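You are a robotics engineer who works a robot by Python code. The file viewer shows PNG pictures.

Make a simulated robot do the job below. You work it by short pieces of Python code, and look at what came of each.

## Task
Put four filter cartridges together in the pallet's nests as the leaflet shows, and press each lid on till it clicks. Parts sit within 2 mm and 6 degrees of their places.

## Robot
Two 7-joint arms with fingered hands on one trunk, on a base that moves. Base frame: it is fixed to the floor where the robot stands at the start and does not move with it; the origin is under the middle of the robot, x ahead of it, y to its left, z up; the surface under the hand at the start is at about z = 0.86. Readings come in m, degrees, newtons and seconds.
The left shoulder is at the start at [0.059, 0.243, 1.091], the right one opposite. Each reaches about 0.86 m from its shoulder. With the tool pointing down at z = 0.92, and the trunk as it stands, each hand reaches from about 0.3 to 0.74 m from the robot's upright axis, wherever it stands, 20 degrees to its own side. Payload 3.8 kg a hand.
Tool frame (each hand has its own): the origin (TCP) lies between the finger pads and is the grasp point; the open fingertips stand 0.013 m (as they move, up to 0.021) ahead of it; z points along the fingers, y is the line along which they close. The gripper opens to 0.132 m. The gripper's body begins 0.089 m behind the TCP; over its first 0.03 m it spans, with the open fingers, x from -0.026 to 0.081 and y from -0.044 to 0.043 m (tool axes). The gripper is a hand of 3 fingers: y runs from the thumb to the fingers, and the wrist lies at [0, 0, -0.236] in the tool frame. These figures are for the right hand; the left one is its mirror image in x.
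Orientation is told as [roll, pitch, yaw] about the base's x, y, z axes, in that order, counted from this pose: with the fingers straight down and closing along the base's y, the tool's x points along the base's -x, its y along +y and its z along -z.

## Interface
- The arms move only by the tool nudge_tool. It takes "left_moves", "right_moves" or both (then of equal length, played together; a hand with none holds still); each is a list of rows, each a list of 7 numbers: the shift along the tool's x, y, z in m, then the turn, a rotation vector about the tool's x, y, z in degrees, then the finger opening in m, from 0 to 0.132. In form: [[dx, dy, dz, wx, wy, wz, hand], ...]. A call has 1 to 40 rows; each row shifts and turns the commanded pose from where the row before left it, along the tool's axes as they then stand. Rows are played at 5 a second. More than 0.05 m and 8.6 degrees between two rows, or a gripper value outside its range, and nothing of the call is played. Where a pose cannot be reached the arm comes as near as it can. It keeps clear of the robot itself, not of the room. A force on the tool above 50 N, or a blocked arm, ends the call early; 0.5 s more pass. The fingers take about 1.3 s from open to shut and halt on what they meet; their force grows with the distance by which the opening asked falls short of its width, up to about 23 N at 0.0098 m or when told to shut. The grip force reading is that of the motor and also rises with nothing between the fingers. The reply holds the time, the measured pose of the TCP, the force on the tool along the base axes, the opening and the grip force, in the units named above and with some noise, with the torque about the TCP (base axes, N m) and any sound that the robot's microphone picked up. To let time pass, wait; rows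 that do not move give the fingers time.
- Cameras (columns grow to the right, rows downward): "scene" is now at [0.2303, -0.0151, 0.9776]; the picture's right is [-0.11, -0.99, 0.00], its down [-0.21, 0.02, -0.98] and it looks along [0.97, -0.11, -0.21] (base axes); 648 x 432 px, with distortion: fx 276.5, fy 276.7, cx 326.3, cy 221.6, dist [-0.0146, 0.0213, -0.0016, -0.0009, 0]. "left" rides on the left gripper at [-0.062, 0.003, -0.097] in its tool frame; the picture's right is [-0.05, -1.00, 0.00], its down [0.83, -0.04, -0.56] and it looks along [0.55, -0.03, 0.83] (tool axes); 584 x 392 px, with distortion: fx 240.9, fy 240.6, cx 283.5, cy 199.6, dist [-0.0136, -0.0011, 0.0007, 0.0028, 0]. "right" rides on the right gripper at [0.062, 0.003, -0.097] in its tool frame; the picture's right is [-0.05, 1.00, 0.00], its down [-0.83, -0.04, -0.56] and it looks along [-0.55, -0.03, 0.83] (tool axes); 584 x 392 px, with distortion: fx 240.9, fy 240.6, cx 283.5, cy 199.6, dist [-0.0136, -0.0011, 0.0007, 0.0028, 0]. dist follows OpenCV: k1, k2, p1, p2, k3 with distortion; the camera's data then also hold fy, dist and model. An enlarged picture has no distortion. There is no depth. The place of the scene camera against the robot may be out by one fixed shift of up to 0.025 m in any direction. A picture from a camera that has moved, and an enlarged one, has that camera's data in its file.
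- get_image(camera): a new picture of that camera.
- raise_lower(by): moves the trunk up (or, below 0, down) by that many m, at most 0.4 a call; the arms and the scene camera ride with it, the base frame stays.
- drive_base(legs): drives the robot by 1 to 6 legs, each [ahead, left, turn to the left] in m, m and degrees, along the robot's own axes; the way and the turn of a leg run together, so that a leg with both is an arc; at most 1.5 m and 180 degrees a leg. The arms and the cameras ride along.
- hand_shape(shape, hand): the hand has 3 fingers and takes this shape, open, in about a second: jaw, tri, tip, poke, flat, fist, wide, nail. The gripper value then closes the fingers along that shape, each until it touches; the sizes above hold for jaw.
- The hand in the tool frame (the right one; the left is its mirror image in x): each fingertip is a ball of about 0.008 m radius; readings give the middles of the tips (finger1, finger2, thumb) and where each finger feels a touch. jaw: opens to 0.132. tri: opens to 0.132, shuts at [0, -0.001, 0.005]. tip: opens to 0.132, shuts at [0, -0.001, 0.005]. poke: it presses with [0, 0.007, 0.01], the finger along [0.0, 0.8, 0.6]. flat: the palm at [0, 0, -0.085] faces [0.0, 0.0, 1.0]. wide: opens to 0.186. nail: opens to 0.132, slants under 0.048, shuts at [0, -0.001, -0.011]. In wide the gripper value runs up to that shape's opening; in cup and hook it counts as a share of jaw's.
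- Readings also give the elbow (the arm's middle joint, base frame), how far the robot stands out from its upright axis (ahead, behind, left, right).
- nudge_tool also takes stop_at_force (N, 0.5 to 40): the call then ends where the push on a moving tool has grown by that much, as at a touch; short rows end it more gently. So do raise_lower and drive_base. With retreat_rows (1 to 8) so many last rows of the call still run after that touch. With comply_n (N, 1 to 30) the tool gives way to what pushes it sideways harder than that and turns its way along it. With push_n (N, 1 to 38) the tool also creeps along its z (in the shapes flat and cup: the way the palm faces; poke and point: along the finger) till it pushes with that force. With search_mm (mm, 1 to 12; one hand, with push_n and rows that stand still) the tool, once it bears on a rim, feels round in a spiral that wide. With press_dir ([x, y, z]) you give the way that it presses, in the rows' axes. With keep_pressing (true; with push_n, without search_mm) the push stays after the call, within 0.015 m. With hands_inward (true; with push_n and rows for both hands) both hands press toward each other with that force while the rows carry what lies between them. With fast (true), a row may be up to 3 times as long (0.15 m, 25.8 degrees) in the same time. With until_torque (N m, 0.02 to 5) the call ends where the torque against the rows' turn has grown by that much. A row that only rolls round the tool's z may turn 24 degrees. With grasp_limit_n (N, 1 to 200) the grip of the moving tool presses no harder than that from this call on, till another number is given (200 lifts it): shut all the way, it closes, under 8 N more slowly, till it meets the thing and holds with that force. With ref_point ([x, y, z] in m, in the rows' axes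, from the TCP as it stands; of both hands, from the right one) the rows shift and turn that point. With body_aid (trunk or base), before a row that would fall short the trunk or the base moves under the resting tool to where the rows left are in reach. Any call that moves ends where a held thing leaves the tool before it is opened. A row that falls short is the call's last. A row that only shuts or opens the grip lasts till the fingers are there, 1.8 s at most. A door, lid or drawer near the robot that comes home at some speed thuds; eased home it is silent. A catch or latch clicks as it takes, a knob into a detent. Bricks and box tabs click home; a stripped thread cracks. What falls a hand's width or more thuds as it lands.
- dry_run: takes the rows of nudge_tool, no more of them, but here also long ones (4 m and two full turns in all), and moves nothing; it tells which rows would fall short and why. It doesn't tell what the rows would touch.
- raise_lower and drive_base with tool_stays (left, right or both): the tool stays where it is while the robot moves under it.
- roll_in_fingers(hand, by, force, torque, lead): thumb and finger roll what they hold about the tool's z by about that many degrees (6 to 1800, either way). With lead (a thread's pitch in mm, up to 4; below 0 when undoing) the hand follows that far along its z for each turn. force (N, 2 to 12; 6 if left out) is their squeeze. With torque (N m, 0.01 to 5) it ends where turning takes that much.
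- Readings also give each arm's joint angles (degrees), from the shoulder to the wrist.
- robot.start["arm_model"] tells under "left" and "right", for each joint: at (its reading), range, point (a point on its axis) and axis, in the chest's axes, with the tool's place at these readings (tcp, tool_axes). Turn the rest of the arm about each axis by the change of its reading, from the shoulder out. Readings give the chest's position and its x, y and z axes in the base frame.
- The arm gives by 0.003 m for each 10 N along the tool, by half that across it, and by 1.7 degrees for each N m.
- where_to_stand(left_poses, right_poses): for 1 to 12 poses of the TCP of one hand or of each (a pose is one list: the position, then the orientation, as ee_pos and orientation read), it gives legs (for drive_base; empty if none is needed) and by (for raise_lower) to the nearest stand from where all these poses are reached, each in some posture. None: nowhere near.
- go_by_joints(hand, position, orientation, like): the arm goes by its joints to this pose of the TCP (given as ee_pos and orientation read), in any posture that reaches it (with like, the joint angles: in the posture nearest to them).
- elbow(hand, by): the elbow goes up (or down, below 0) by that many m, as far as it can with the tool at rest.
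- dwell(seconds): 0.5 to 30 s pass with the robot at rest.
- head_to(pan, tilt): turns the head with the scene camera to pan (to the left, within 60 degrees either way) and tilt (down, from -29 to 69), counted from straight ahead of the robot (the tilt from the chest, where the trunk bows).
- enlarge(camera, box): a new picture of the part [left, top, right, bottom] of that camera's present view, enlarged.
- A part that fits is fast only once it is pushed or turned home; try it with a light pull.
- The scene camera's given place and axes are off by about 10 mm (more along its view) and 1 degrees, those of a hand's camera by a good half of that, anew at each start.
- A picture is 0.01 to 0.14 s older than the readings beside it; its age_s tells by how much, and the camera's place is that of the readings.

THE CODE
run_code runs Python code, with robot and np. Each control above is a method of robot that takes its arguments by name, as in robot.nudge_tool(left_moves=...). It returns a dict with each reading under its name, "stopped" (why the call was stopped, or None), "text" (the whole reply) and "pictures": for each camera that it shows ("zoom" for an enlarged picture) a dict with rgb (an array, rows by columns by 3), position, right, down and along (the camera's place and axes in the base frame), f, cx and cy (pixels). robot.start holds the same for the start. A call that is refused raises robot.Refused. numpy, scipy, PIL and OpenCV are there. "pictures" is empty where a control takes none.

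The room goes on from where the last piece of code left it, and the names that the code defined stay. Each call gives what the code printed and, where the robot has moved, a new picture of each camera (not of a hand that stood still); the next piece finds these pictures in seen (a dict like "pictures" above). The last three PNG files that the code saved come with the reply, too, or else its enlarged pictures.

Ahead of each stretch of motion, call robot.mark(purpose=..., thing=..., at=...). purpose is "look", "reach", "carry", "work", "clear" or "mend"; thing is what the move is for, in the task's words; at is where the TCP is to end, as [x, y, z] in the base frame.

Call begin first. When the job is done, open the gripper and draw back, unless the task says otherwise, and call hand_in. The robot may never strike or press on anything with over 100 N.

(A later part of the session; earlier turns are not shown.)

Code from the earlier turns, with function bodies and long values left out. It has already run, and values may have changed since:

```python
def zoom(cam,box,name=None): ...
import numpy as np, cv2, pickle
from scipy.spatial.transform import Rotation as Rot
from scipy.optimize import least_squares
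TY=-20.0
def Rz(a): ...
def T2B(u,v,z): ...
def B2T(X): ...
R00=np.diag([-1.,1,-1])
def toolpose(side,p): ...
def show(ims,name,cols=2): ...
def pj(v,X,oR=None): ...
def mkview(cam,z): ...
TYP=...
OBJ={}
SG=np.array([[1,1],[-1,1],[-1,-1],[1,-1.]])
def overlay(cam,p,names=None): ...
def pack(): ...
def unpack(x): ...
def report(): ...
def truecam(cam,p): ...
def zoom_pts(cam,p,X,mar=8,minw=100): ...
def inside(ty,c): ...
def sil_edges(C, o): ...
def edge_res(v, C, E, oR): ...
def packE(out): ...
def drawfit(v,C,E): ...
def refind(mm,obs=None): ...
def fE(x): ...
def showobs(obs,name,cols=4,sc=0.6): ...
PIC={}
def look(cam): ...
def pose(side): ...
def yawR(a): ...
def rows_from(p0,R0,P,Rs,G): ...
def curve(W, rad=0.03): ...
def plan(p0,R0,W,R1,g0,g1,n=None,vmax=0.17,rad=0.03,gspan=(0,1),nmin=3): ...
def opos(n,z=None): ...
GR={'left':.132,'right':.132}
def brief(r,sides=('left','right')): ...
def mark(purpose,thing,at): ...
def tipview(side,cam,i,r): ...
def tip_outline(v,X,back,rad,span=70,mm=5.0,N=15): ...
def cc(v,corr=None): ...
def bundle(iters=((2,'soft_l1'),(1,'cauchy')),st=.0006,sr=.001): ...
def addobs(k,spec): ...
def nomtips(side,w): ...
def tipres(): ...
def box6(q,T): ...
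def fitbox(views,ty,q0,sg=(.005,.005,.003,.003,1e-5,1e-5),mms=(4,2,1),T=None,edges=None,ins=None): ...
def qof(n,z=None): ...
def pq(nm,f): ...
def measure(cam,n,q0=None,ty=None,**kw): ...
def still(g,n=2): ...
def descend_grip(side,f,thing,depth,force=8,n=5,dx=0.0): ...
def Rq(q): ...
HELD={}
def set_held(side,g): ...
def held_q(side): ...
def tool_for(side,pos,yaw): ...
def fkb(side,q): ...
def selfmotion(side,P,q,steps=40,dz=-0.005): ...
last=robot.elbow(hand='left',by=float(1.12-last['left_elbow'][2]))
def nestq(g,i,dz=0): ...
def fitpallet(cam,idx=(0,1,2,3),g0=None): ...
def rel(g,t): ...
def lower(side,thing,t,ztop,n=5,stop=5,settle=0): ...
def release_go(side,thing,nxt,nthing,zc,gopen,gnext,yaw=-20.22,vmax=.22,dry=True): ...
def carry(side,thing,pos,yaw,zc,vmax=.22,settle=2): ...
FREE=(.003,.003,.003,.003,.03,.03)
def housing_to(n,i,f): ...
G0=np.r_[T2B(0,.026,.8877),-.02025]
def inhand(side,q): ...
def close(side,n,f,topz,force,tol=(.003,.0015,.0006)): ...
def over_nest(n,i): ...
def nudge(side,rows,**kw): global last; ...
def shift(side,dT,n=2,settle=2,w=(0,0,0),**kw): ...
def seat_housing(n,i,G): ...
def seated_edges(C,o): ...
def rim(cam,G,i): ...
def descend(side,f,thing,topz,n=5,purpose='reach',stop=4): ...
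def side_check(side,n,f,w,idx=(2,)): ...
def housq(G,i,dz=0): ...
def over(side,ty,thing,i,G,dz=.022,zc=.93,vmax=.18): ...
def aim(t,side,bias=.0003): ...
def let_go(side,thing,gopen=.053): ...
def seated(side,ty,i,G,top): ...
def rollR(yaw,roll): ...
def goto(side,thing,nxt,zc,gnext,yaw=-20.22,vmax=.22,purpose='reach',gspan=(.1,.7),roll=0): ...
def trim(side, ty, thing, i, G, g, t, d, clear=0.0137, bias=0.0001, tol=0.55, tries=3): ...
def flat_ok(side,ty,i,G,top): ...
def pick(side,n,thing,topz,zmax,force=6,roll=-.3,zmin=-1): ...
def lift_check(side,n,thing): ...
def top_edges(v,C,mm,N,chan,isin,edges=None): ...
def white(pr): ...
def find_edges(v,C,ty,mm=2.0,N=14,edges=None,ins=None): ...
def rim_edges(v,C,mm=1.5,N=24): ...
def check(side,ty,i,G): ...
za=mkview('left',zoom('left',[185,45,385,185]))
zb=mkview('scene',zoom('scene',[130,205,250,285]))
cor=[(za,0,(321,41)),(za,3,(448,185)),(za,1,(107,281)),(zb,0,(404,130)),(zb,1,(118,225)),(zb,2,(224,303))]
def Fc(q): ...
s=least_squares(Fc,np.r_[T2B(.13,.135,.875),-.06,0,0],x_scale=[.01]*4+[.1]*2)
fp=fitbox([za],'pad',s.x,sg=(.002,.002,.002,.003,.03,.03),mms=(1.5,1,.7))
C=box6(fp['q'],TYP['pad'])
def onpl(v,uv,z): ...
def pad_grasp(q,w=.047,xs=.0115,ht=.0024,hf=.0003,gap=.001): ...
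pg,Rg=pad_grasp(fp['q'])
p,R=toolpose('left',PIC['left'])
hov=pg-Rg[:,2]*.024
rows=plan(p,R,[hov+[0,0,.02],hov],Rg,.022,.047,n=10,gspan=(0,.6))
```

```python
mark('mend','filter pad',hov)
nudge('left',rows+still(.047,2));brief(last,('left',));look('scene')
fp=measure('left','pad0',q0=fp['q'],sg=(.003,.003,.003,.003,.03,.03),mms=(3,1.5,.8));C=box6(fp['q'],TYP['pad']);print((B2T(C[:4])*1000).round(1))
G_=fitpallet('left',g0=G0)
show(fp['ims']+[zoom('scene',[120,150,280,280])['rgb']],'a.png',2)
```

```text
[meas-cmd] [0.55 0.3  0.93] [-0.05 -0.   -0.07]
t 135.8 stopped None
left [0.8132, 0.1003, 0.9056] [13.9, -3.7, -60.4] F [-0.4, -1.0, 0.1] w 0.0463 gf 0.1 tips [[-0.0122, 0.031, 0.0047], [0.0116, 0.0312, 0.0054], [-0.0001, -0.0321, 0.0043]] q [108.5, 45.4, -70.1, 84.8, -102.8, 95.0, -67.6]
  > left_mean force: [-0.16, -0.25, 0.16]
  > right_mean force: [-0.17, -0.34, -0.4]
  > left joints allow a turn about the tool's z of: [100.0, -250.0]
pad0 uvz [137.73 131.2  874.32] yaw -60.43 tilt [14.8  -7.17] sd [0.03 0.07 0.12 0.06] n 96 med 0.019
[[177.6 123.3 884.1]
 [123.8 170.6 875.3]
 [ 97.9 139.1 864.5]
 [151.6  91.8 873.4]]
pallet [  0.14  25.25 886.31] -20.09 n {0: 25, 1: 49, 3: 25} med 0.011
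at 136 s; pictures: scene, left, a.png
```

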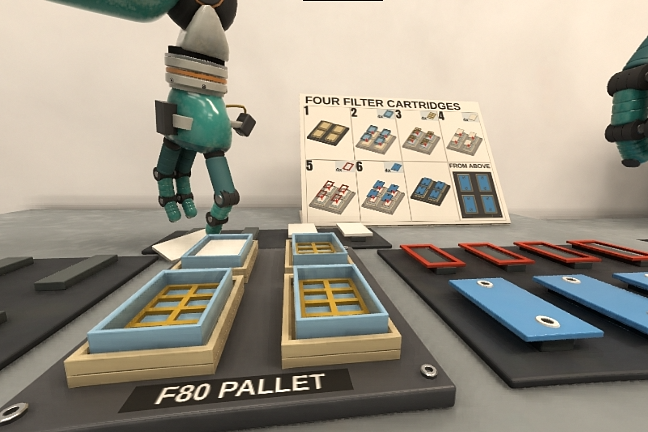

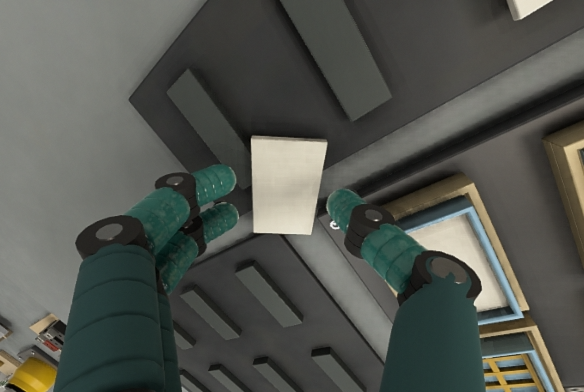

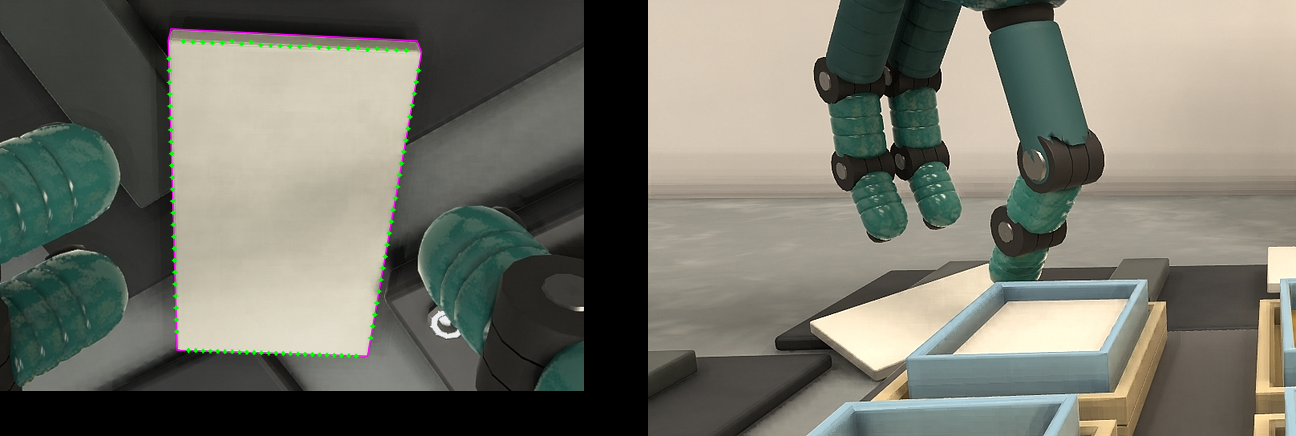

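```python
pg,Rg=pad_grasp(fp['q'],gap=.0015,ht=.0026,xs=.011)
p,R=toolpose('left',PIC['left']);mark('mend','filter pad',pg)
nudge('left',plan(p,R,[pg+[0,0,.012],pg],Rg,.047,.047,n=6,rad=.006)+still(.047,1),stop_at_force=2.5);brief(last,('left',));look('scene')
def tips_in_part(side,q):
    p,R=toolpose(side,PIC[side])
    for t_ in last[side+'_fingertips']: X=p+R@np.array(t_);print('   tip',(B2T(X)*1000).round(1),((X-q[:3])@Rq(q)*1000).round(1))
fp=measure('left','pad0',q0=fp['q'],sg=(.003,.003,.003,.003,.03,.03),mms=(3,1.5,.8));tips_in_part('left',fp['q'])
show(fp['ims']+[zoom('scene',[130,190,260,280])['rgb']],'a.png',2)
```

```text
[meas-cmd] [ 0.34 -1.01  3.1 ] [ 0.11 -0.25  0.05]
t 137.9 stopped stopped in row 7 (left hand): the force on the tool changed by as much as was asked; the commanded pose now lies on the row's line, as far along as the tool got
left [0.8177, 0.1007, 0.8812] [13.8, -3.7, -60.4] F [-0.1, 0.3, 0.0] w 0.0465 gf 0.0 tips [[-0.0122, 0.031, 0.0047], [0.0116, 0.0312, 0.0054], [-0.0001, -0.0321, 0.0043]] q [106.6, 44.7, -71.1, 83.8, -104.4, 92.8, -68.0]
  > left_touch: [-, -, [0.0049, -0.0361, 0.0133]]
  > left joints allow a turn about the tool's z of: [100.0, -250.0]
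  > stopped in row 7 (left hand): the force on the tool changed by as much as was asked; the commanded pose now lies on the row's line, as far along as the tool got
pad0 uvz [137.34 130.79 875.56] yaw -60.48 tilt [14.64 -6.68] sd [0.05 0.1  0.17 0.07] n 78 med 0.032
   tip [174.4 138.8 887.6] [23.8 31.8  1.3]
   tip [156.6 154.4 885.4] [-0.  31.9  1.8]
   tip [126.2  99.2 872.2] [ 12.  -31.3   3.3]
at 138 s; pictures: scene, left, a.png
```

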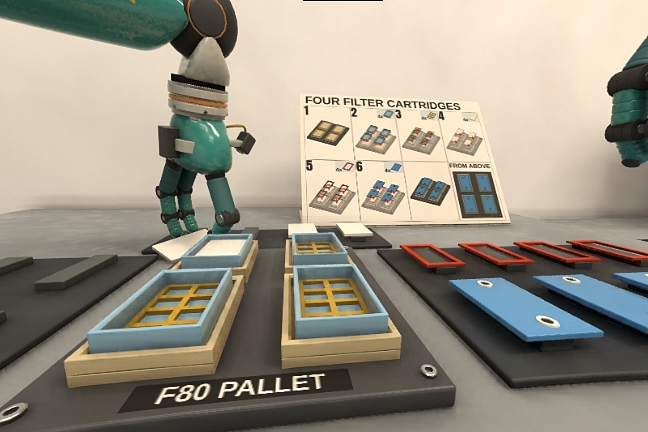

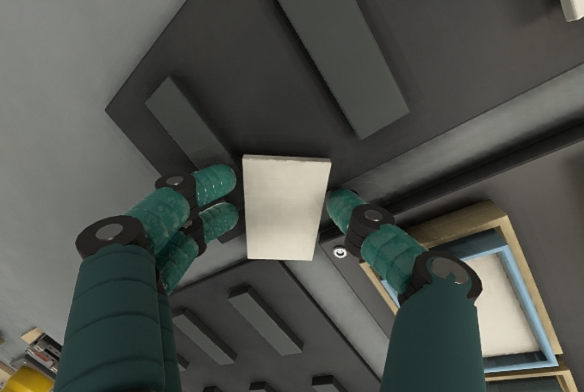

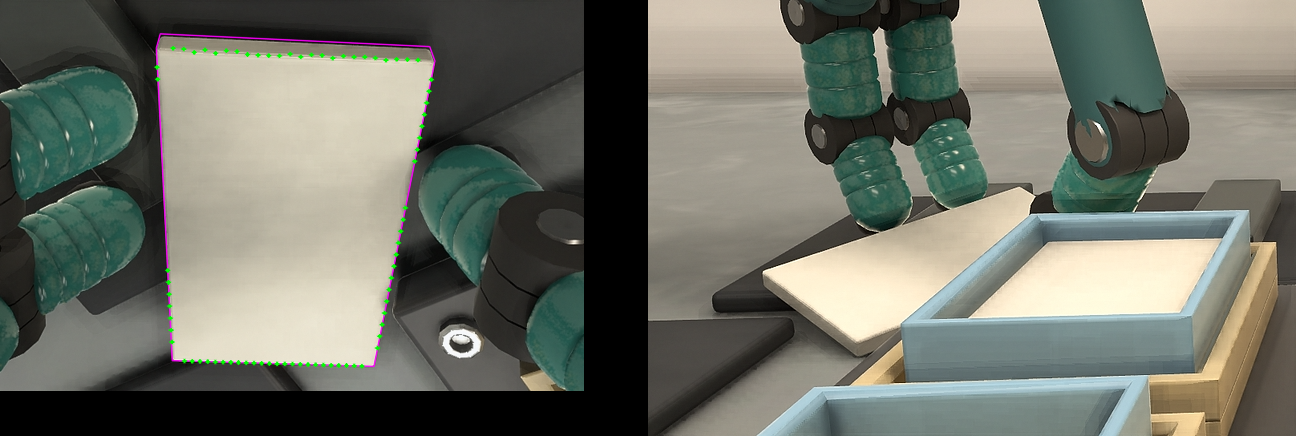

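```python
p,R=toolpose('left',PIC['left']);tp=nomtips('left',.0465)
A=p+R@tp[2];B=p+R@tp[1];ax=(B-A)/np.linalg.norm(B-A);Fb=p+R@tp[0]
sgn=1 if np.cross(ax,Fb-A)[2]<0 else -1
dR=Rot.from_rotvec(ax*sgn*np.radians(4.5)).as_matrix()
p2=A+dR@(p-A)+np.array([0,0,.0002]);R2=dR@R
print('finger b moves',((p2+R2@tp[0])-Fb)*1000)
mark('mend','filter pad',p2)
nudge('left',plan(p,R,[p2],R2,.047,.047,n=3)+still(0.,1),grasp_limit_n=4);brief(last,('left',));look('scene')
fp=measure('left','pad0',q0=fp['q'],sg=(.003,.003,.003,.003,.05,.05),mms=(3,1.5,.8));tips_in_part('left',fp['q']);set_held('left',fp)
show(fp['ims']+[zoom('scene',[130,190,260,280])['rgb']],'a.png',2)
```

```text
finger b moves [ 0.374   0.1575 -1.6065]
   [meas-cmd] [ 0.84 -0.36 -0.35] [ 0.06 -0.16  0.06]
t 139.7 stopped None
left [0.8191, 0.0995, 0.8816] [12.9, 0.5, -59.4] F [-0.8, -0.7, 0.4] w 0.0385 gf 4.3 tips [[-0.012, 0.0282, 0.0047], [0.0121, 0.0271, 0.0039], [0.0001, -0.0279, 0.004]] q [107.9, 41.6, -71.8, 77.7, -102.1, 95.9, -70.5]
  > left_touch: [[-0.0117, 0.0212, 0.005], [0.0111, 0.0204, 0.0072], [-0.0001, -0.0214, 0.0068]]
  > left joints allow a turn about the tool's z of: [100.0, -250.0]
pad0 uvz [137.3  131.18 875.09] yaw -59.84 tilt [15.44 -7.01] sd [0.08 0.16 0.25 0.1 ] n 72 med 0.034
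   tip [173.6 136.7 885.1] [24.9 28.8 -0.7]
   tip [154.2 151.1 885.8] [ 1.1 28.   3.3]
   tip [129.5 102.1 873.2] [ 12.8 -27.1   4. ]
in hand mm [12.5  -0.72  8.45] rot [-2.43 -7.49 -0.41]
at 140 s; pictures: scene, left, a.png
```

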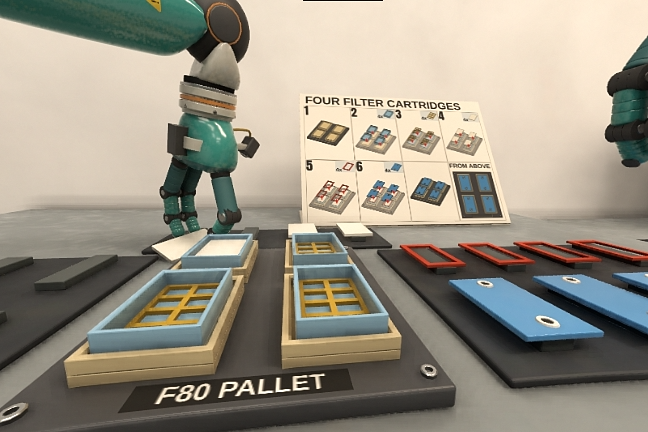

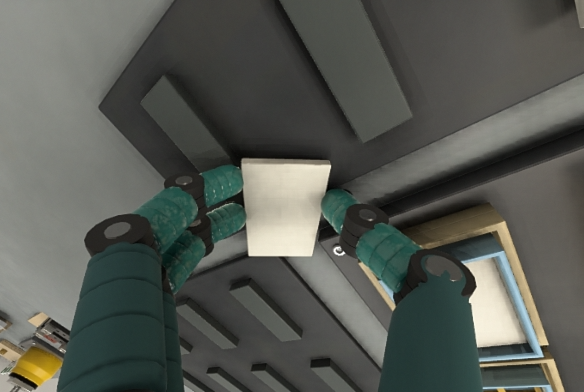

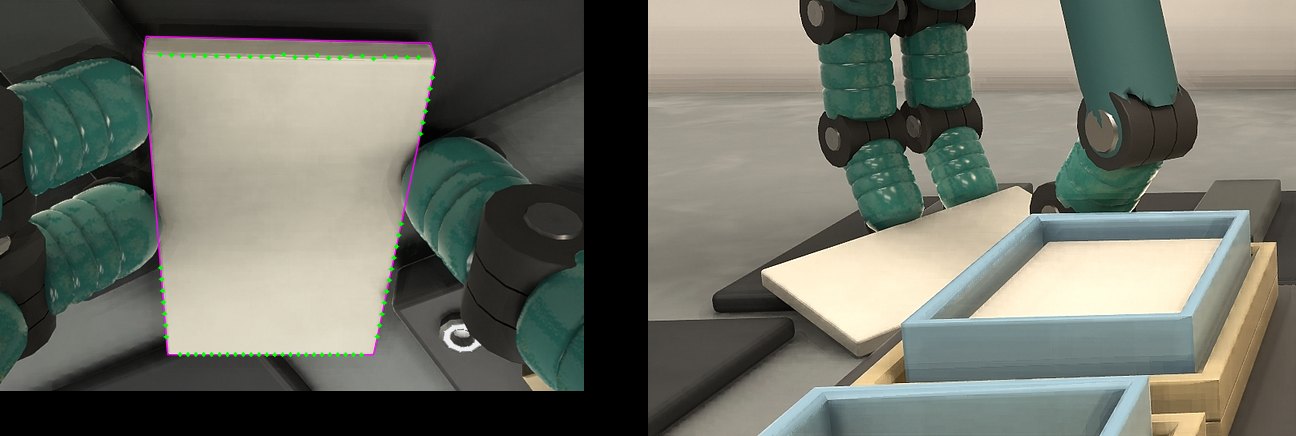

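```python
p,R=toolpose('left',PIC['left']);mark('mend','filter pad',p+[0,0,.005])
shift('left',(0,0,.005),n=3,settle=1);brief(last,('left',));look('scene')
fp=measure('left','pad0',q0=held_q('left'),sg=(.003,.003,.005,.003,.05,.05),mms=(4,2,.8));tips_in_part('left',fp['q']);set_held('left',fp)
show(fp['ims']+[zoom('scene',[130,190,260,280])['rgb']],'a.png',2)
```

```text
[meas-cmd] [ 0.47 -0.12  0.6 ] [ 0.07 -0.12  0.05]
t 141.0 stopped None
left [0.8178, 0.0993, 0.8871] [13.0, 0.4, -59.4] F [0.6, -0.2, 0.9] w 0.0323 gf 4.1 tips [[-0.0113, 0.0237, 0.0047], [0.0118, 0.0242, 0.0046], [0.0002, -0.0219, 0.0034]] q [108.4, 41.8, -71.6, 77.8, -101.8, 96.4, -70.6]
  > left_touch: [[-0.0117, 0.0176, 0.0055], [0.0125, 0.0166, 0.0058], [-0.0003, -0.0219, 0.0117]]
  > left joints allow a turn about the tool's z of: [100.0, -250.0]
pad0 uvz [136.11 129.76 878.19] yaw -61.35 tilt [23.98 -6.58] sd [0.06 0.14 0.21 0.1 ] n 68 med 0.029
   tip [170. 134. 890.] [23.1 27.6 -2.2]
   tip [152.4 149.  890.4] [ 0.2 28.   0.9]
   tip [132.7 106.8 881.1] [ 13.3 -17.    9.2]
in hand mm [12.06 -3.13 10.82] rot [-10.9   -7.6    1.02]
at 141 s; pictures: scene, left, a.png
```

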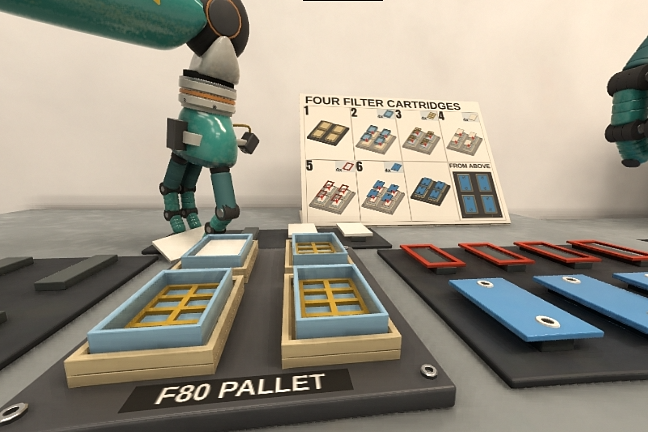

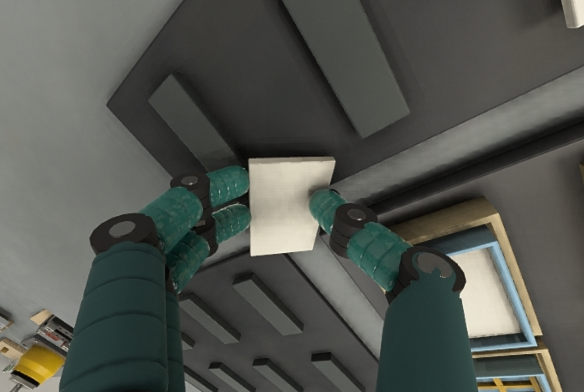

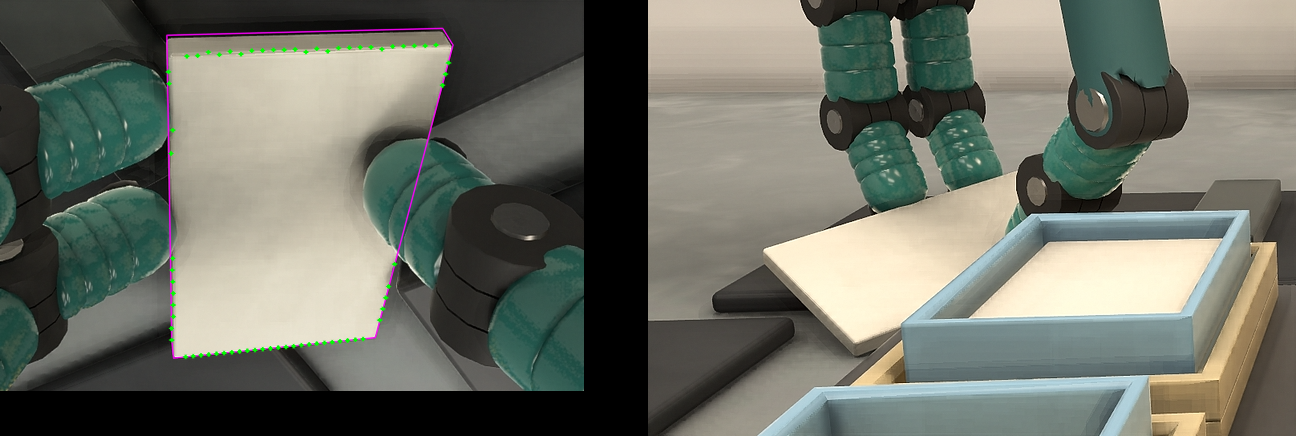

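```python
def box6t(q,T):
    R=Rq(q);top=np.c_[SG*[T['L']/2,T['W']/2],np.zeros(4)];return np.r_[top,top-[0,0,T['t']]]@R.T+q[:3]
print((B2T(box6(fp['q'],TYP['pad']))*1000).round(1))
p,R=toolpose('left',PIC['left'])
for t_ in last['left_touch']: X=p+R@np.array(t_);print('touch',(B2T(X)*1000).round(1),((X-fp['q'][:3])@Rq(fp['q'])*1000).round(1))
show([zoom('left',[285,165,385,232])['rgb'],zoom('scene',[140,215,248,280])['rgb']],'a.png',2)
```

```text
[[174.8 120.3 890.8]
 [122.2 168.9 882.7]
 [ 97.4 139.3 865.6]
 [150.1  90.7 873.6]
 [176.4 121.3 886.5]
 [123.8 170.  878.5]
 [ 99.1 140.3 861.4]
 [151.7  91.7 869.4]]
touch [166.6 129.3 887.8] [23.6 21.5 -1.9]
touch [147.3 144.  887.5] [-0.4 20.3  1.2]
touch [134.2 108.  873. ] [ 12.7 -18.5   1. ]
at 141 s; pictures: a.png
```

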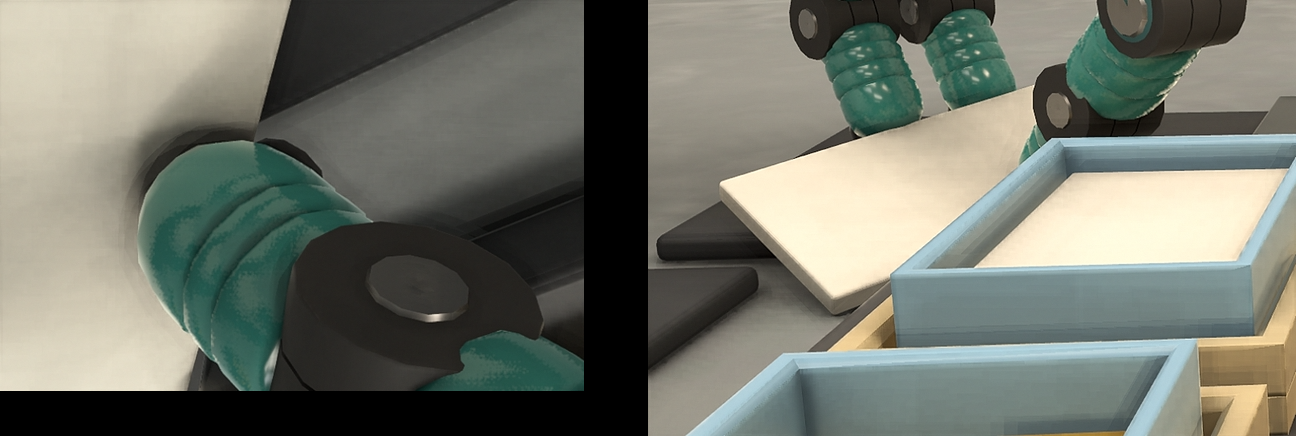

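```python
p,R=toolpose('left',PIC['left']);mark('mend','filter pad',p+[0,0,.004])
GR['left']=.028
shift('left',(0,0,.004),n=2,settle=1);brief(last,('left',));look('scene')
fp=measure('left','pad0',q0=held_q('left'),sg=(.003,.003,.005,.003,.1,.1),mms=(5,2,.8));tips_in_part('left',fp['q']);set_held('left',fp)
print((B2T(box6(fp['q'],TYP['pad']))*1000).round(1))
show(fp['ims']+[zoom('scene',[130,190,260,280])['rgb']],'a.png',2)
```

```text
[meas-cmd] [ 0.77 -0.66 -2.13] [-0.07 -0.1   0.03]
t 141.8 stopped None
left [0.8181, 0.1006, 0.8902] [13.0, 0.5, -59.4] F [1.2, -1.0, -0.1] w 0.0294 gf 3.4 tips [[-0.0128, 0.0227, 0.0053], [0.0126, 0.023, 0.005], [-0.0001, -0.0233, 0.0039]] q [108.6, 41.8, -71.5, 77.7, -101.6, 96.6, -70.7]
  > left_touch: [[-0.012, 0.0157, 0.0063], [0.0107, 0.0176, 0.007], [-0.002, -0.0249, 0.0146]]
  > left joints allow a turn about the tool's z of: [100.0, -250.0]
pad0 uvz [135.89 129.1  878.17] yaw -61.7 tilt [25.17 -8.43] sd [0.07 0.16 0.23 0.1 ] n 66 med 0.038
   tip [170.9 131.9 890.4] [24.9 27.4 -3.3]
   tip [151.4 148.2 890.9] [-0.1 27.7  1.2]
   tip [132.4 105.1 881.6] [ 14.3 -17.3   9.8]
in hand mm [12.39 -3.83 11.97] rot [-12.17  -9.47   1.14]
[[174.  119.2 892.2]
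 [122.2 168.4 882. ]
 [ 97.8 139.  864.1]
 [149.5  89.8 874.4]
 [175.8 120.3 888. ]
 [124.  169.4 877.8]
 [ 99.6 140.  859.9]
 [151.4  90.9 870.1]]
at 142 s; pictures: scene, a.png
```

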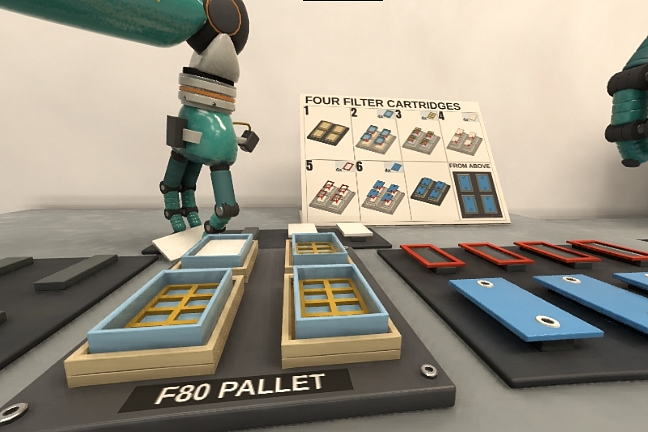

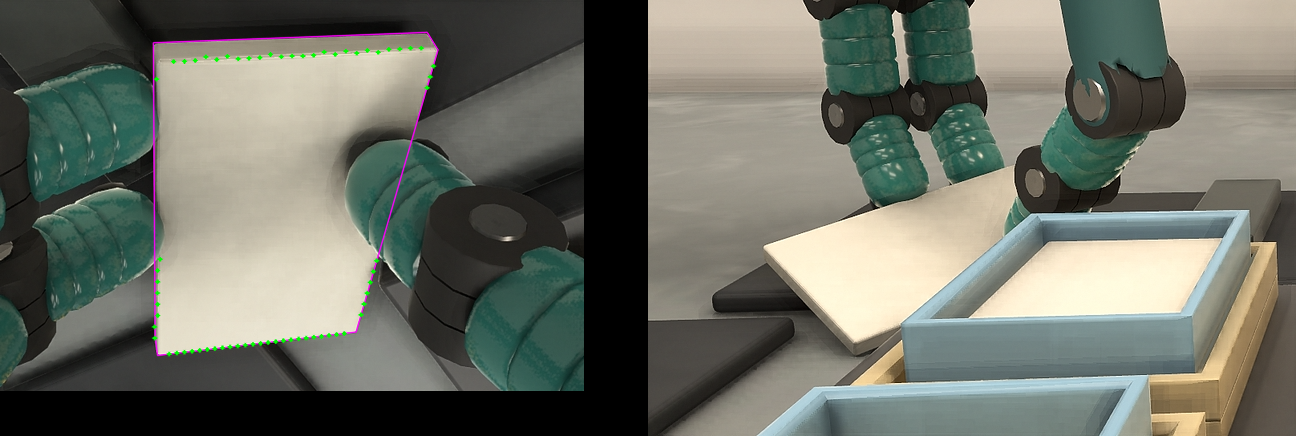

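```python
p,R=toolpose('left',PIC['left']);A=p+R@np.array([0,.0228,.005])
dR=Rot.from_rotvec(R[:,0]*np.radians(-3.5)).as_matrix()
th=p+R@np.array([0,-.024,.0142]);print('nail moves',(A+dR@(th-A)-th)*1000)
p2=A+dR@(p-A);R2=dR@R
assert (A+dR@(th-A)-th)[2]<0
mark('mend','filter pad',p2)
nudge('left',plan(p,R,[p2],R2,.027,.027,n=3)+still(.027,1),stop_at_force=5);brief(last,('left',));look('scene')
fp=measure('left','pad0',q0=fp['q'],sg=(.003,.003,.005,.003,.1,.1),mms=(3,2,.8));tips_in_part('left',fp['q']);set_held('left',fp)
p,R=toolpose('left',PIC['left'])
for t_ in last['left_touch']:
    if t_: X=p+R@np.array(t_);print('touch',(B2T(X)*1000).round(1),((X-fp['q'][:3])@Rq(fp['q'])*1000).round(1))
print((B2T(box6(fp['q'],TYP['pad']))*1000).round(1))
show(fp['ims']+[zoom('scene',[130,190,260,280])['rgb']],'a.png',2)
```

```text
nail moves [ 1.0789  0.6607 -2.6241]
   [meas-cmd] [-1.27 -0.89  0.18] [ 0.14  0.16 -0.08]
t 142.8 stopped None
left [0.8182, 0.1004, 0.8904] [16.4, 0.7, -59.4] F [0.0, -0.1, 0.7] w 0.0293 gf 4.1 tips [[-0.0128, 0.0227, 0.0053], [0.0123, 0.0214, 0.0053], [-0.0001, -0.0233, 0.0039]] q [109.2, 41.3, -73.0, 79.3, -103.8, 97.4, -68.7]
  > left_touch: [[-0.0116, 0.0159, 0.0051], [0.0113, 0.0158, 0.0064], [0.0007, -0.0247, 0.0143]]
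  > left joints allow a turn about the tool's z of: [100.0, -250.0]
pad0 uvz [133.84 129.22 879.32] yaw -61.74 tilt [28.39 -6.83] sd [0.06 0.18 0.24 0.11] n 67 med 0.043
   tip [168.9 131.6 892.6] [25.2 27.7 -3.1]
   tip [148.7 146.6 892.6] [ 0.4 26.5  0.8]
   tip [130.7 105.4 881.2] [ 14.2 -17.    9.5]
in hand mm [12.54 -4.32 11.58] rot [-11.93  -8.25   0.85]
touch [163.8 127.3 890.9] [24.2 21.1 -1.3]
touch [146.2 142.1 889.9] [ 1.4 20.8  0.7]
touch [130.9 107.3 870.8] [ 11.9 -20.5  -0.2]
[[171.8 118.9 893.4]
 [119.7 168.1 885.2]
 [ 95.9 139.6 865.2]
 [148.   90.4 873.4]
 [173.6 120.2 889.3]
 [121.6 169.4 881.1]
 [ 97.8 140.9 861.1]
 [149.8  91.7 869.3]]
at 143 s; pictures: scene, left, a.png
```

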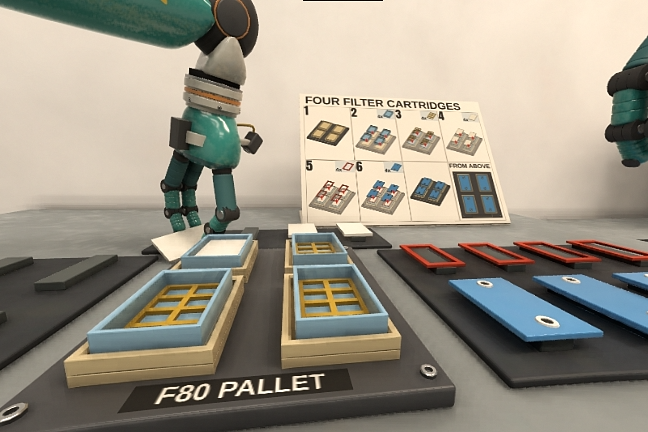

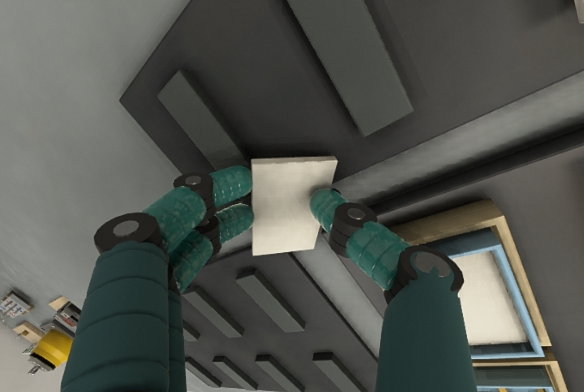

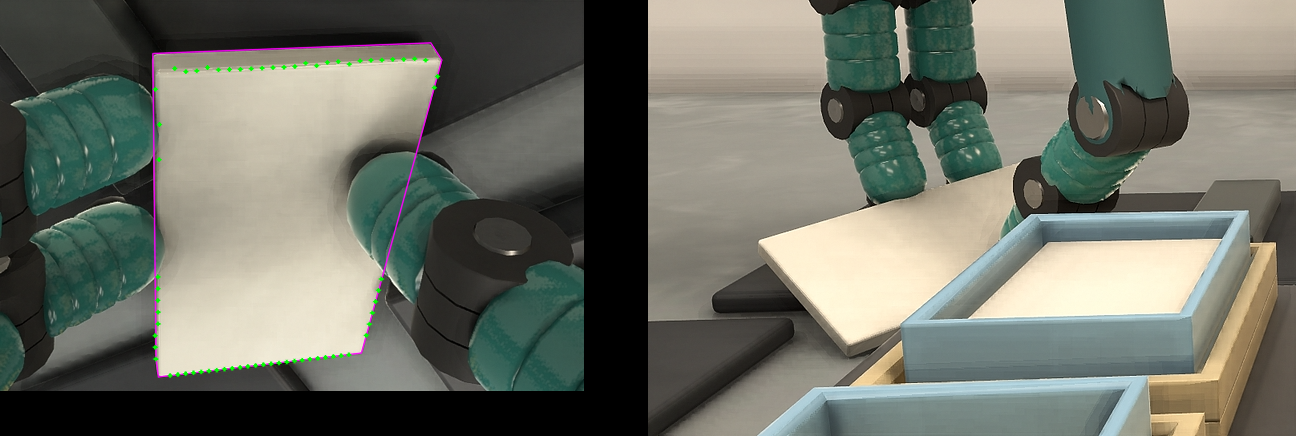

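```python
from scipy.spatial.transform import Slerp
hq=held_q('left');Rs0=Rq(hq);c0=hq[:3]
c1=T2B(.184,.1455,.8786+.003);Rs1=Rz(-22.0)
n=12;P=[];RS=[]
gx,gy=np.meshgrid(np.linspace(-.0362,.0362,25),np.linspace(-.0212,.0212,15));under=np.c_[gx.ravel(),gy.ravel(),np.full(gx.size,-.005)]
def ground(X):
    U=B2T(X);u,v=U[:,0],U[:,1];z=np.full(len(U),.8596)
    z[(u>.136)&(v<.1896)]=.866;z[(u<.1148)&(v>.1603)]=.866;z[(u<.1106)&(v<.125)]=.8727;z[(u>.154)&(u<.224)&(v>.1345)&(v<.1564)]=.8738
    z[(u>.154)&(u<.224)&(v>.0535)&(v<.0755)]=.8738;z[(u<.1005)&(v<.1055)]=.896
    return (U[:,2]-z).min()
for k in range(1,n+1):
    s_=k/n;e=s_*s_*(3-2*s_);et=min(1,e*1.5);et=et
    yaw=hq[3]*1000+(-22-hq[3]*1000)*e
    Ro=Rz(yaw)@Rot.from_rotvec([hq[4]*(1-et),hq[5]*(1-et),0]).as_matrix()
    c=c0+(c1-c0)*e+np.array([0,0,.0045*np.sin(np.pi*min(1,s_))])
    R_=Ro@HELD['left'][1].T;p_=c-R_@HELD['left'][0];P.append(p_);RS.append(R_)
    tips=np.array([p_+R_@np.array(t_) for t_ in ([-.012,.022,.0145],[.012,.022,.0145],[-.012,.027,.014],[.012,.027,.014])])
    print(k,(B2T(c)*1000).round(1),'pad clear',round(ground(c+under@Ro.T)*1000,1),'nails',round(ground(tips)*1000,1))
p,R=toolpose('left',PIC['left']);rows=rows_from(p,R,P,RS,[.026]*n)
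print(np.abs(np.array(rows))[:,3:6].max(),max(np.linalg.norm(r[3:6]) for r in rows));print(robot.dry_run(left_moves=rows)['text'])
```

```text
1 [134.8 129.5 880.5] pad clear 2.2 nails 12.3
2 [137.6 130.4 881.7] pad clear 3.4 nails 10.3
3 [141.7 131.8 882.9] pad clear 4.9 nails 9.4
4 [146.8 133.4 883.8] pad clear 6.7 nails 7.9
5 [152.7 135.3 884.5] pad clear 6.0 nails 5.8
6 [158.9 137.4 885. ] pad clear 5.7 nails 3.3
7 [165.1 139.4 885.1] pad clear 6.0 nails 7.9
8 [171.  141.3 884.9] pad clear 6.1 nails 6.6
9 [176.2 143.  884.4] pad clear 5.6 nails 6.1
10 [180.3 144.3 883.7] pad clear 4.9 nails 5.4
11 [183.  145.2 882.7] pad clear 3.9 nails 4.4
12 [184.  145.5 881.6] pad clear 2.8 nails 3.3
5.879776346711335 7.4627310577451675
every row is in reach
left fingertips at the last pose, as now bent (base frame): [[0.897, 0.126, 0.877], [0.875, 0.134, 0.881], [0.871, 0.088, 0.889]]
at 143 s; pictures: scene
```

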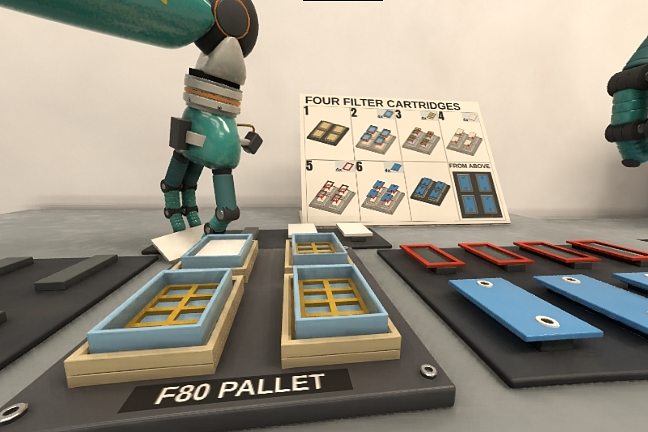

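```python
mark('mend','filter pad',P[-1])
nudge('left',rows+still(.026,1));brief(last,('left',));look('scene')
fp=measure('left','pad0',q0=held_q('left'),sg=(.003,.003,.005,.003,.1,.1),mms=(5,2,.8));tips_in_part('left',fp['q']);set_held('left',fp)
print((B2T(box6(fp['q'],TYP['pad']))*1000).round(1))
show(fp['ims']+[zoom('scene',[130,190,260,280])['rgb']],'a.png',2)
```

```text
[meas-cmd] [ 0.92  0.72 -2.83] [ 0.02 -0.06 -0.07]
t 145.6 stopped None
left [0.8782, 0.109, 0.8878] [-12.2, 8.1, -22.0] F [-0.2, -0.6, 0.1] w 0.0293 gf 4.0 tips [[-0.0128, 0.0227, 0.0053], [0.0117, 0.0224, 0.0065], [-0.0001, -0.0233, 0.0039]] q [108.7, 33.0, -62.6, 30.2, -85.9, 97.5, -69.7]
  > left_touch: [[-0.0116, 0.0164, 0.0056], [0.0109, 0.0168, 0.0071], [0.0002, -0.025, 0.0148]]
  > left joints allow a turn about the tool's z of: [100.0, -240.0]
pad0 uvz [186.1  147.5  878.06] yaw -21.82 tilt [-1.16 -1.07] sd [0.2  0.05 0.2  0.12] n 59 med 0.036
   tip [212.3 174.  875.6] [25.3 27.4 -2.4]
   tip [187.9 174.3 877.9] [ 0.9 26.8  0.4]
   tip [199.7 129.7 888.2] [ 14.4 -17.5   9.5]
in hand mm [12.57 -3.87 12.07] rot [-10.86  -9.11   0.85]
[[222.8 167.4 878.3]
 [150.7 169.7 877. ]
 [149.4 127.6 877.8]
 [221.4 125.3 879.2]
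 [222.9 167.3 873.6]
 [150.8 169.6 872.3]
 [149.5 127.5 873.1]
 [221.5 125.2 874.5]]
at 146 s; pictures: scene, left, a.png
```

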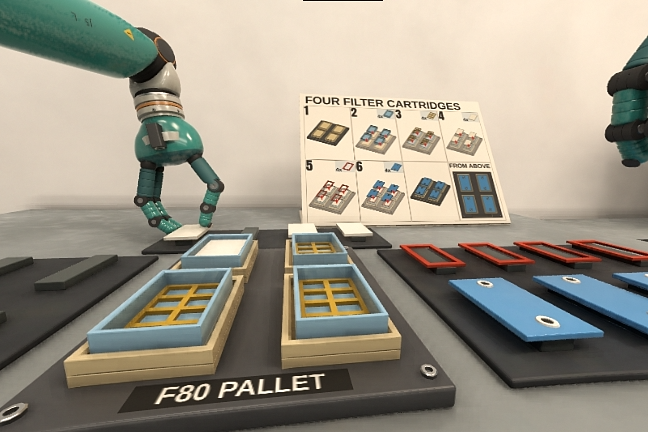

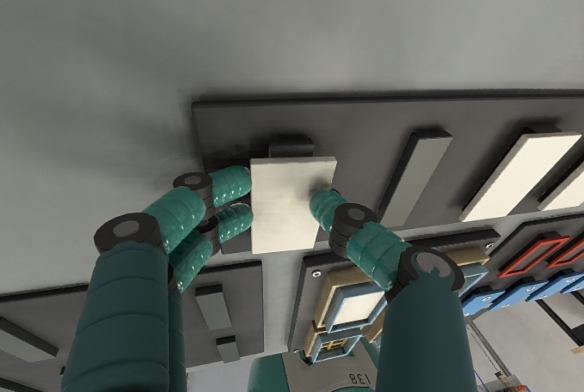

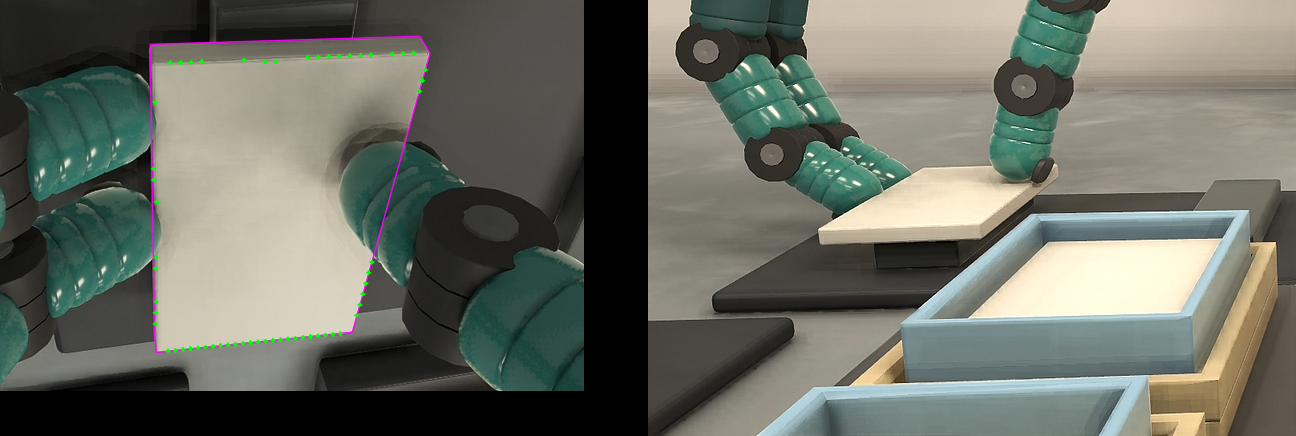

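```python
p,R=toolpose('left',PIC['left']);mark('mend','filter pad',np.r_[fp['q'][:2],.897])
nudge('left',[[0,0,0,0,0,0,.038]])
p,R=toolpose('left',PIC['left']);tg=np.r_[fp['q'][:2],.899]
nudge('left',plan(p,R,[p+[0,0,.012],tg],rollR(fp['q'][3]*1000,-.3),.038,.053,n=6,gspan=(0,.5),rad=.008)+still(.053,2));look('scene')
OBJ['pad0'].update(x=fp['q'][0],y=fp['q'][1],a=fp['q'][3]*1000)
g=pick('left','pad0','filter pad',.0022,.0029,zmin=.0014)
show(g['ims'],'a.png',1)
```

```text
[meas-cmd] [ 0.86  1.15 -2.73] [ 0.01 -0.06 -0.1 ]
   [meas-cmd] [ 0.48 -0.3  -2.84] [ 0.08 -0.04  0.04]
pad0 uvz [186.22 145.59 878.  ] yaw -21.77 tilt [-0.  0.] sd [0.06 0.03 0.08 0.06] n 96 med 0.015
   [meas-cmd] [ 0.99 -0.54 -1.25] [0.08 0.15 0.13]
  F -0.4 None None
pad0 uvz [186.23 146.05 878.37] yaw -21.67 tilt [-0.01 -0.1 ] sd [0.08 0.04 0.09 0.06] n 86 med 0.013
  before closing [0.5  0.69 3.43] [ 0.31 -0.3  -0.01]
  corrected [0.     0.     1.2308]
   [meas-cmd] [-0.85 -0.07 -0.94] [0.06 0.03 0.26]
t 150.9 stopped None
left [0.8636, 0.1082, 0.8801] [0.3, 0.1, -21.6] F [0.4, 0.1, -0.6] w 0.0389 gf 6.2 tips [[-0.0115, 0.0266, 0.0048], [0.0121, 0.0273, 0.0057], [-0.0003, -0.029, 0.0041]] q [107.0, 39.7, -67.7, 56.8, -93.9, 93.7, -51.6]
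  > left_touch: [[-0.0112, 0.0204, 0.0059], [0.0123, 0.0212, 0.0055], [-0.0003, -0.0209, 0.0037]]
  > left joints allow a turn about the tool's z of: [120.0, -220.0]
pad0 uvz [185.41 145.61 878.74] yaw -21.76 tilt [ 0.12 -0.11] sd [0.07 0.04 0.11 0.07] n 71 med 0.015
in hand mm [-0.55 -0.18  2.13] rot [ 0.16 -0.19  0.21]
at 151 s; pictures: scene, left, a.png
```

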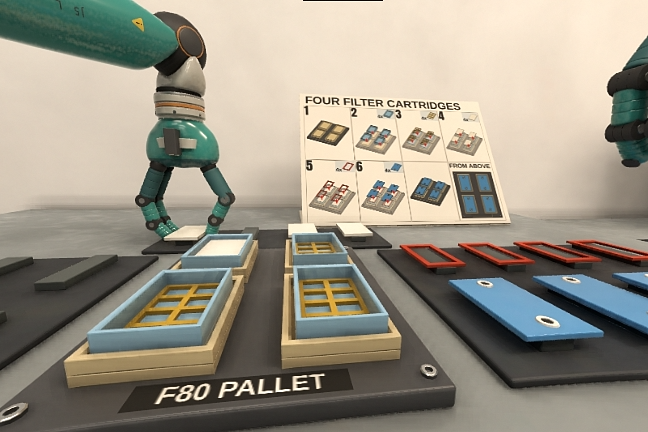

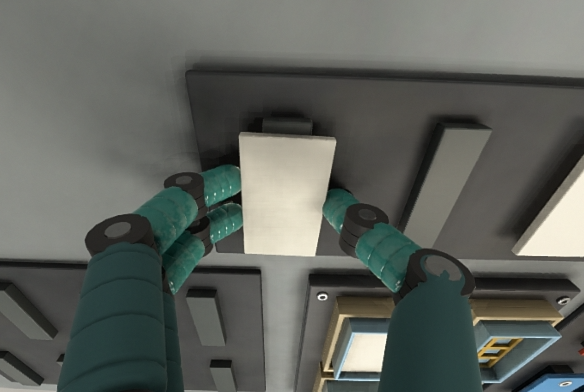

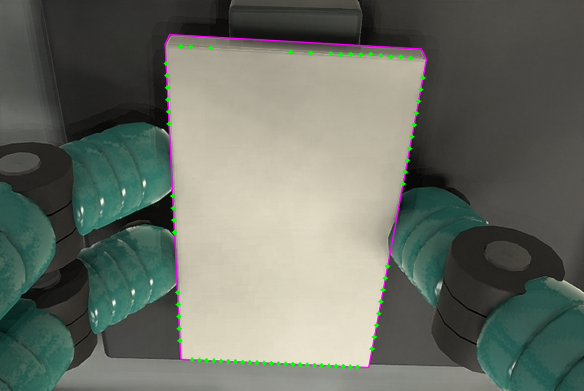

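```python
def lift_check(side,n,thing,h=.012):
    z0=HELD[side][0][2];p,R=toolpose(side,PIC[side]);mark('carry',thing,p+[0,0,h])
    up=R.T@np.array([0,0,1.]);steps=np.array([2,2,1.5,1.5,1.5,1.5,1.5,1.5])/13*h
    nudge(side,[[float(x) for x in up*s_]+[0,0,0,0] for s_ in steps]);brief(last,(side,))
    assert not last['stopped']
    g=measure(side,n,q0=held_q(side),sg=FREE);set_held(side,g)
    assert HELD[side][0][2]-z0<.0005 and g['med']<.1
lift_check('left','pad0','filter pad')
g,G,t,d,im2=over('left','pad','filter pad',3,G0,dz=.016,zc=.928)
g,G,t,d,ok=trim('left','pad','filter pad',3,G,g,t,d,clear=.0146,tol=.75);print(ok);brief(last,('left',))
show(im2+g['ims'],'a.png',3)
```

```text
[meas-cmd] [-1.04 -0.22 -1.49] [0.1  0.08 0.22]
t 152.7 stopped None
left [0.8638, 0.1082, 0.8925] [0.3, 0.1, -21.6] F [0.2, 1.0, 0.0] w 0.0389 gf 6.7 tips [[-0.0115, 0.0266, 0.0048], [0.0121, 0.0273, 0.0057], [0.0005, -0.0273, 0.0041]] q [108.1, 39.8, -67.4, 56.3, -93.5, 94.7, -51.8]
  > left_touch: [[-0.011, 0.0212, 0.0042], [0.0114, 0.0213, 0.0051], [0.0003, -0.021, 0.0038]]
  > left joints allow a turn about the tool's z of: [120.0, -220.0]
pad0 uvz [185.17 145.78 890.47] yaw -21.87 tilt [-0.58  0.02] sd [0.07 0.04 0.11 0.07] n 74 med 0.021
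in hand mm [-0.5   0.13  1.85] rot [ 0.9  -0.1   0.27]
   [meas-cmd] [ 1.83  0.63 -1.9 ] [ 0.3  -0.32 -0.29]
t 155.6 stopped None
left [0.616, 0.1229, 0.9128] [1.0, -0.4, -20.0] F [-0.6, 1.0, -0.7] w 0.0388 gf 6.3 tips [[-0.0115, 0.0266, 0.0048], [0.0121, 0.0273, 0.0057], [0.0005, -0.0273, 0.0041]] q [105.0, 49.2, -63.2, 117.4, -86.4, 98.4, 1.4]
  > left_mean force: [-0.07, 0.43, -0.25]
  > left_touch: [[-0.0111, 0.021, 0.005], [0.0125, 0.0205, 0.005], [0.0007, -0.0205, 0.0039]]
  > right_mean force: [0.33, 0.1, -0.01]
  > left joints allow a turn about the tool's z of: [170.0, -170.0]
at-target mm [ 2.5772  1.802  -0.6055] [ 0.05 -0.44 -0.5 ]
pad uvz [-52.02  76.32 911.12] yaw -20.39 tilt [ 0.15 -0.21] sd [0.09 0.03 0.16 0.09] n 68 med 0.02
  in-hand change [-0.02 -0.07 -0.18] -0.09 [-0.05  0.18]
pallet [  0.45  26.8  886.43] -20.18 n {0: 27, 1: 31, 2: 49, 3: 59} med 0.043
rim3 uvz [-54.36  75.39 895.84] yaw -19.76 tilt [ 0. -0.] sd [0.07 0.05 0.1  0.09] n 22 med 0.031
  rim vs stored [-0.17  0.07  0.  ]
rel mm [ 2.35  0.92 15.46] yaw -0.63 tilt [ 0.2  -0.39]
   [meas-cmd] [ 0.97  0.33 -0.78] [ 0.38 -0.3   0.09]
  F [-0.3, 0.1, 0.5] None
pad uvz [-55.19  75.2  909.69] yaw -19.32 tilt [ 0.23 -0.36] sd [0.08 0.03 0.15 0.09] n 74 med 0.023
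  in-hand change [ 0.04 -0.04 -0.03] -0.02 [-0.04  0.02]
pallet [  0.36  26.06 886.46] -19.94 n {0: 25, 1: 29, 2: 45, 3: 58} med 0.044
rim3 uvz [-54.73  74.38 895.85] yaw -19.54 tilt [ 0. -0.] sd [0.06 0.05 0.09 0.08] n 29 med 0.025
  rim vs stored [-0.23  0.03 -0.01]
rel mm [-0.45  0.83 13.87] yaw 0.22 tilt [ 0.28 -0.38]
True
t 156.3 stopped None
left [0.612, 0.1231, 0.9112] [1.1, -0.4, -19.0] F [-0.3, 0.1, 0.5] w 0.0388 gf 5.6 tips [[-0.0115, 0.0266, 0.0048], [0.0121, 0.0273, 0.0057], [0.0005, -0.0273, 0.0041]] q [104.8, 49.1, -63.4, 118.0, -86.6, 98.3, 3.1]
  > left_touch: [[-0.0112, 0.0211, 0.0052], [0.0114, 0.0213, 0.0053], [-0.0004, -0.0213, 0.0044]]
  > left joints allow a turn about the tool's z of: [170.0, -170.0]
at 156 s; pictures: scene, left, a.png
```

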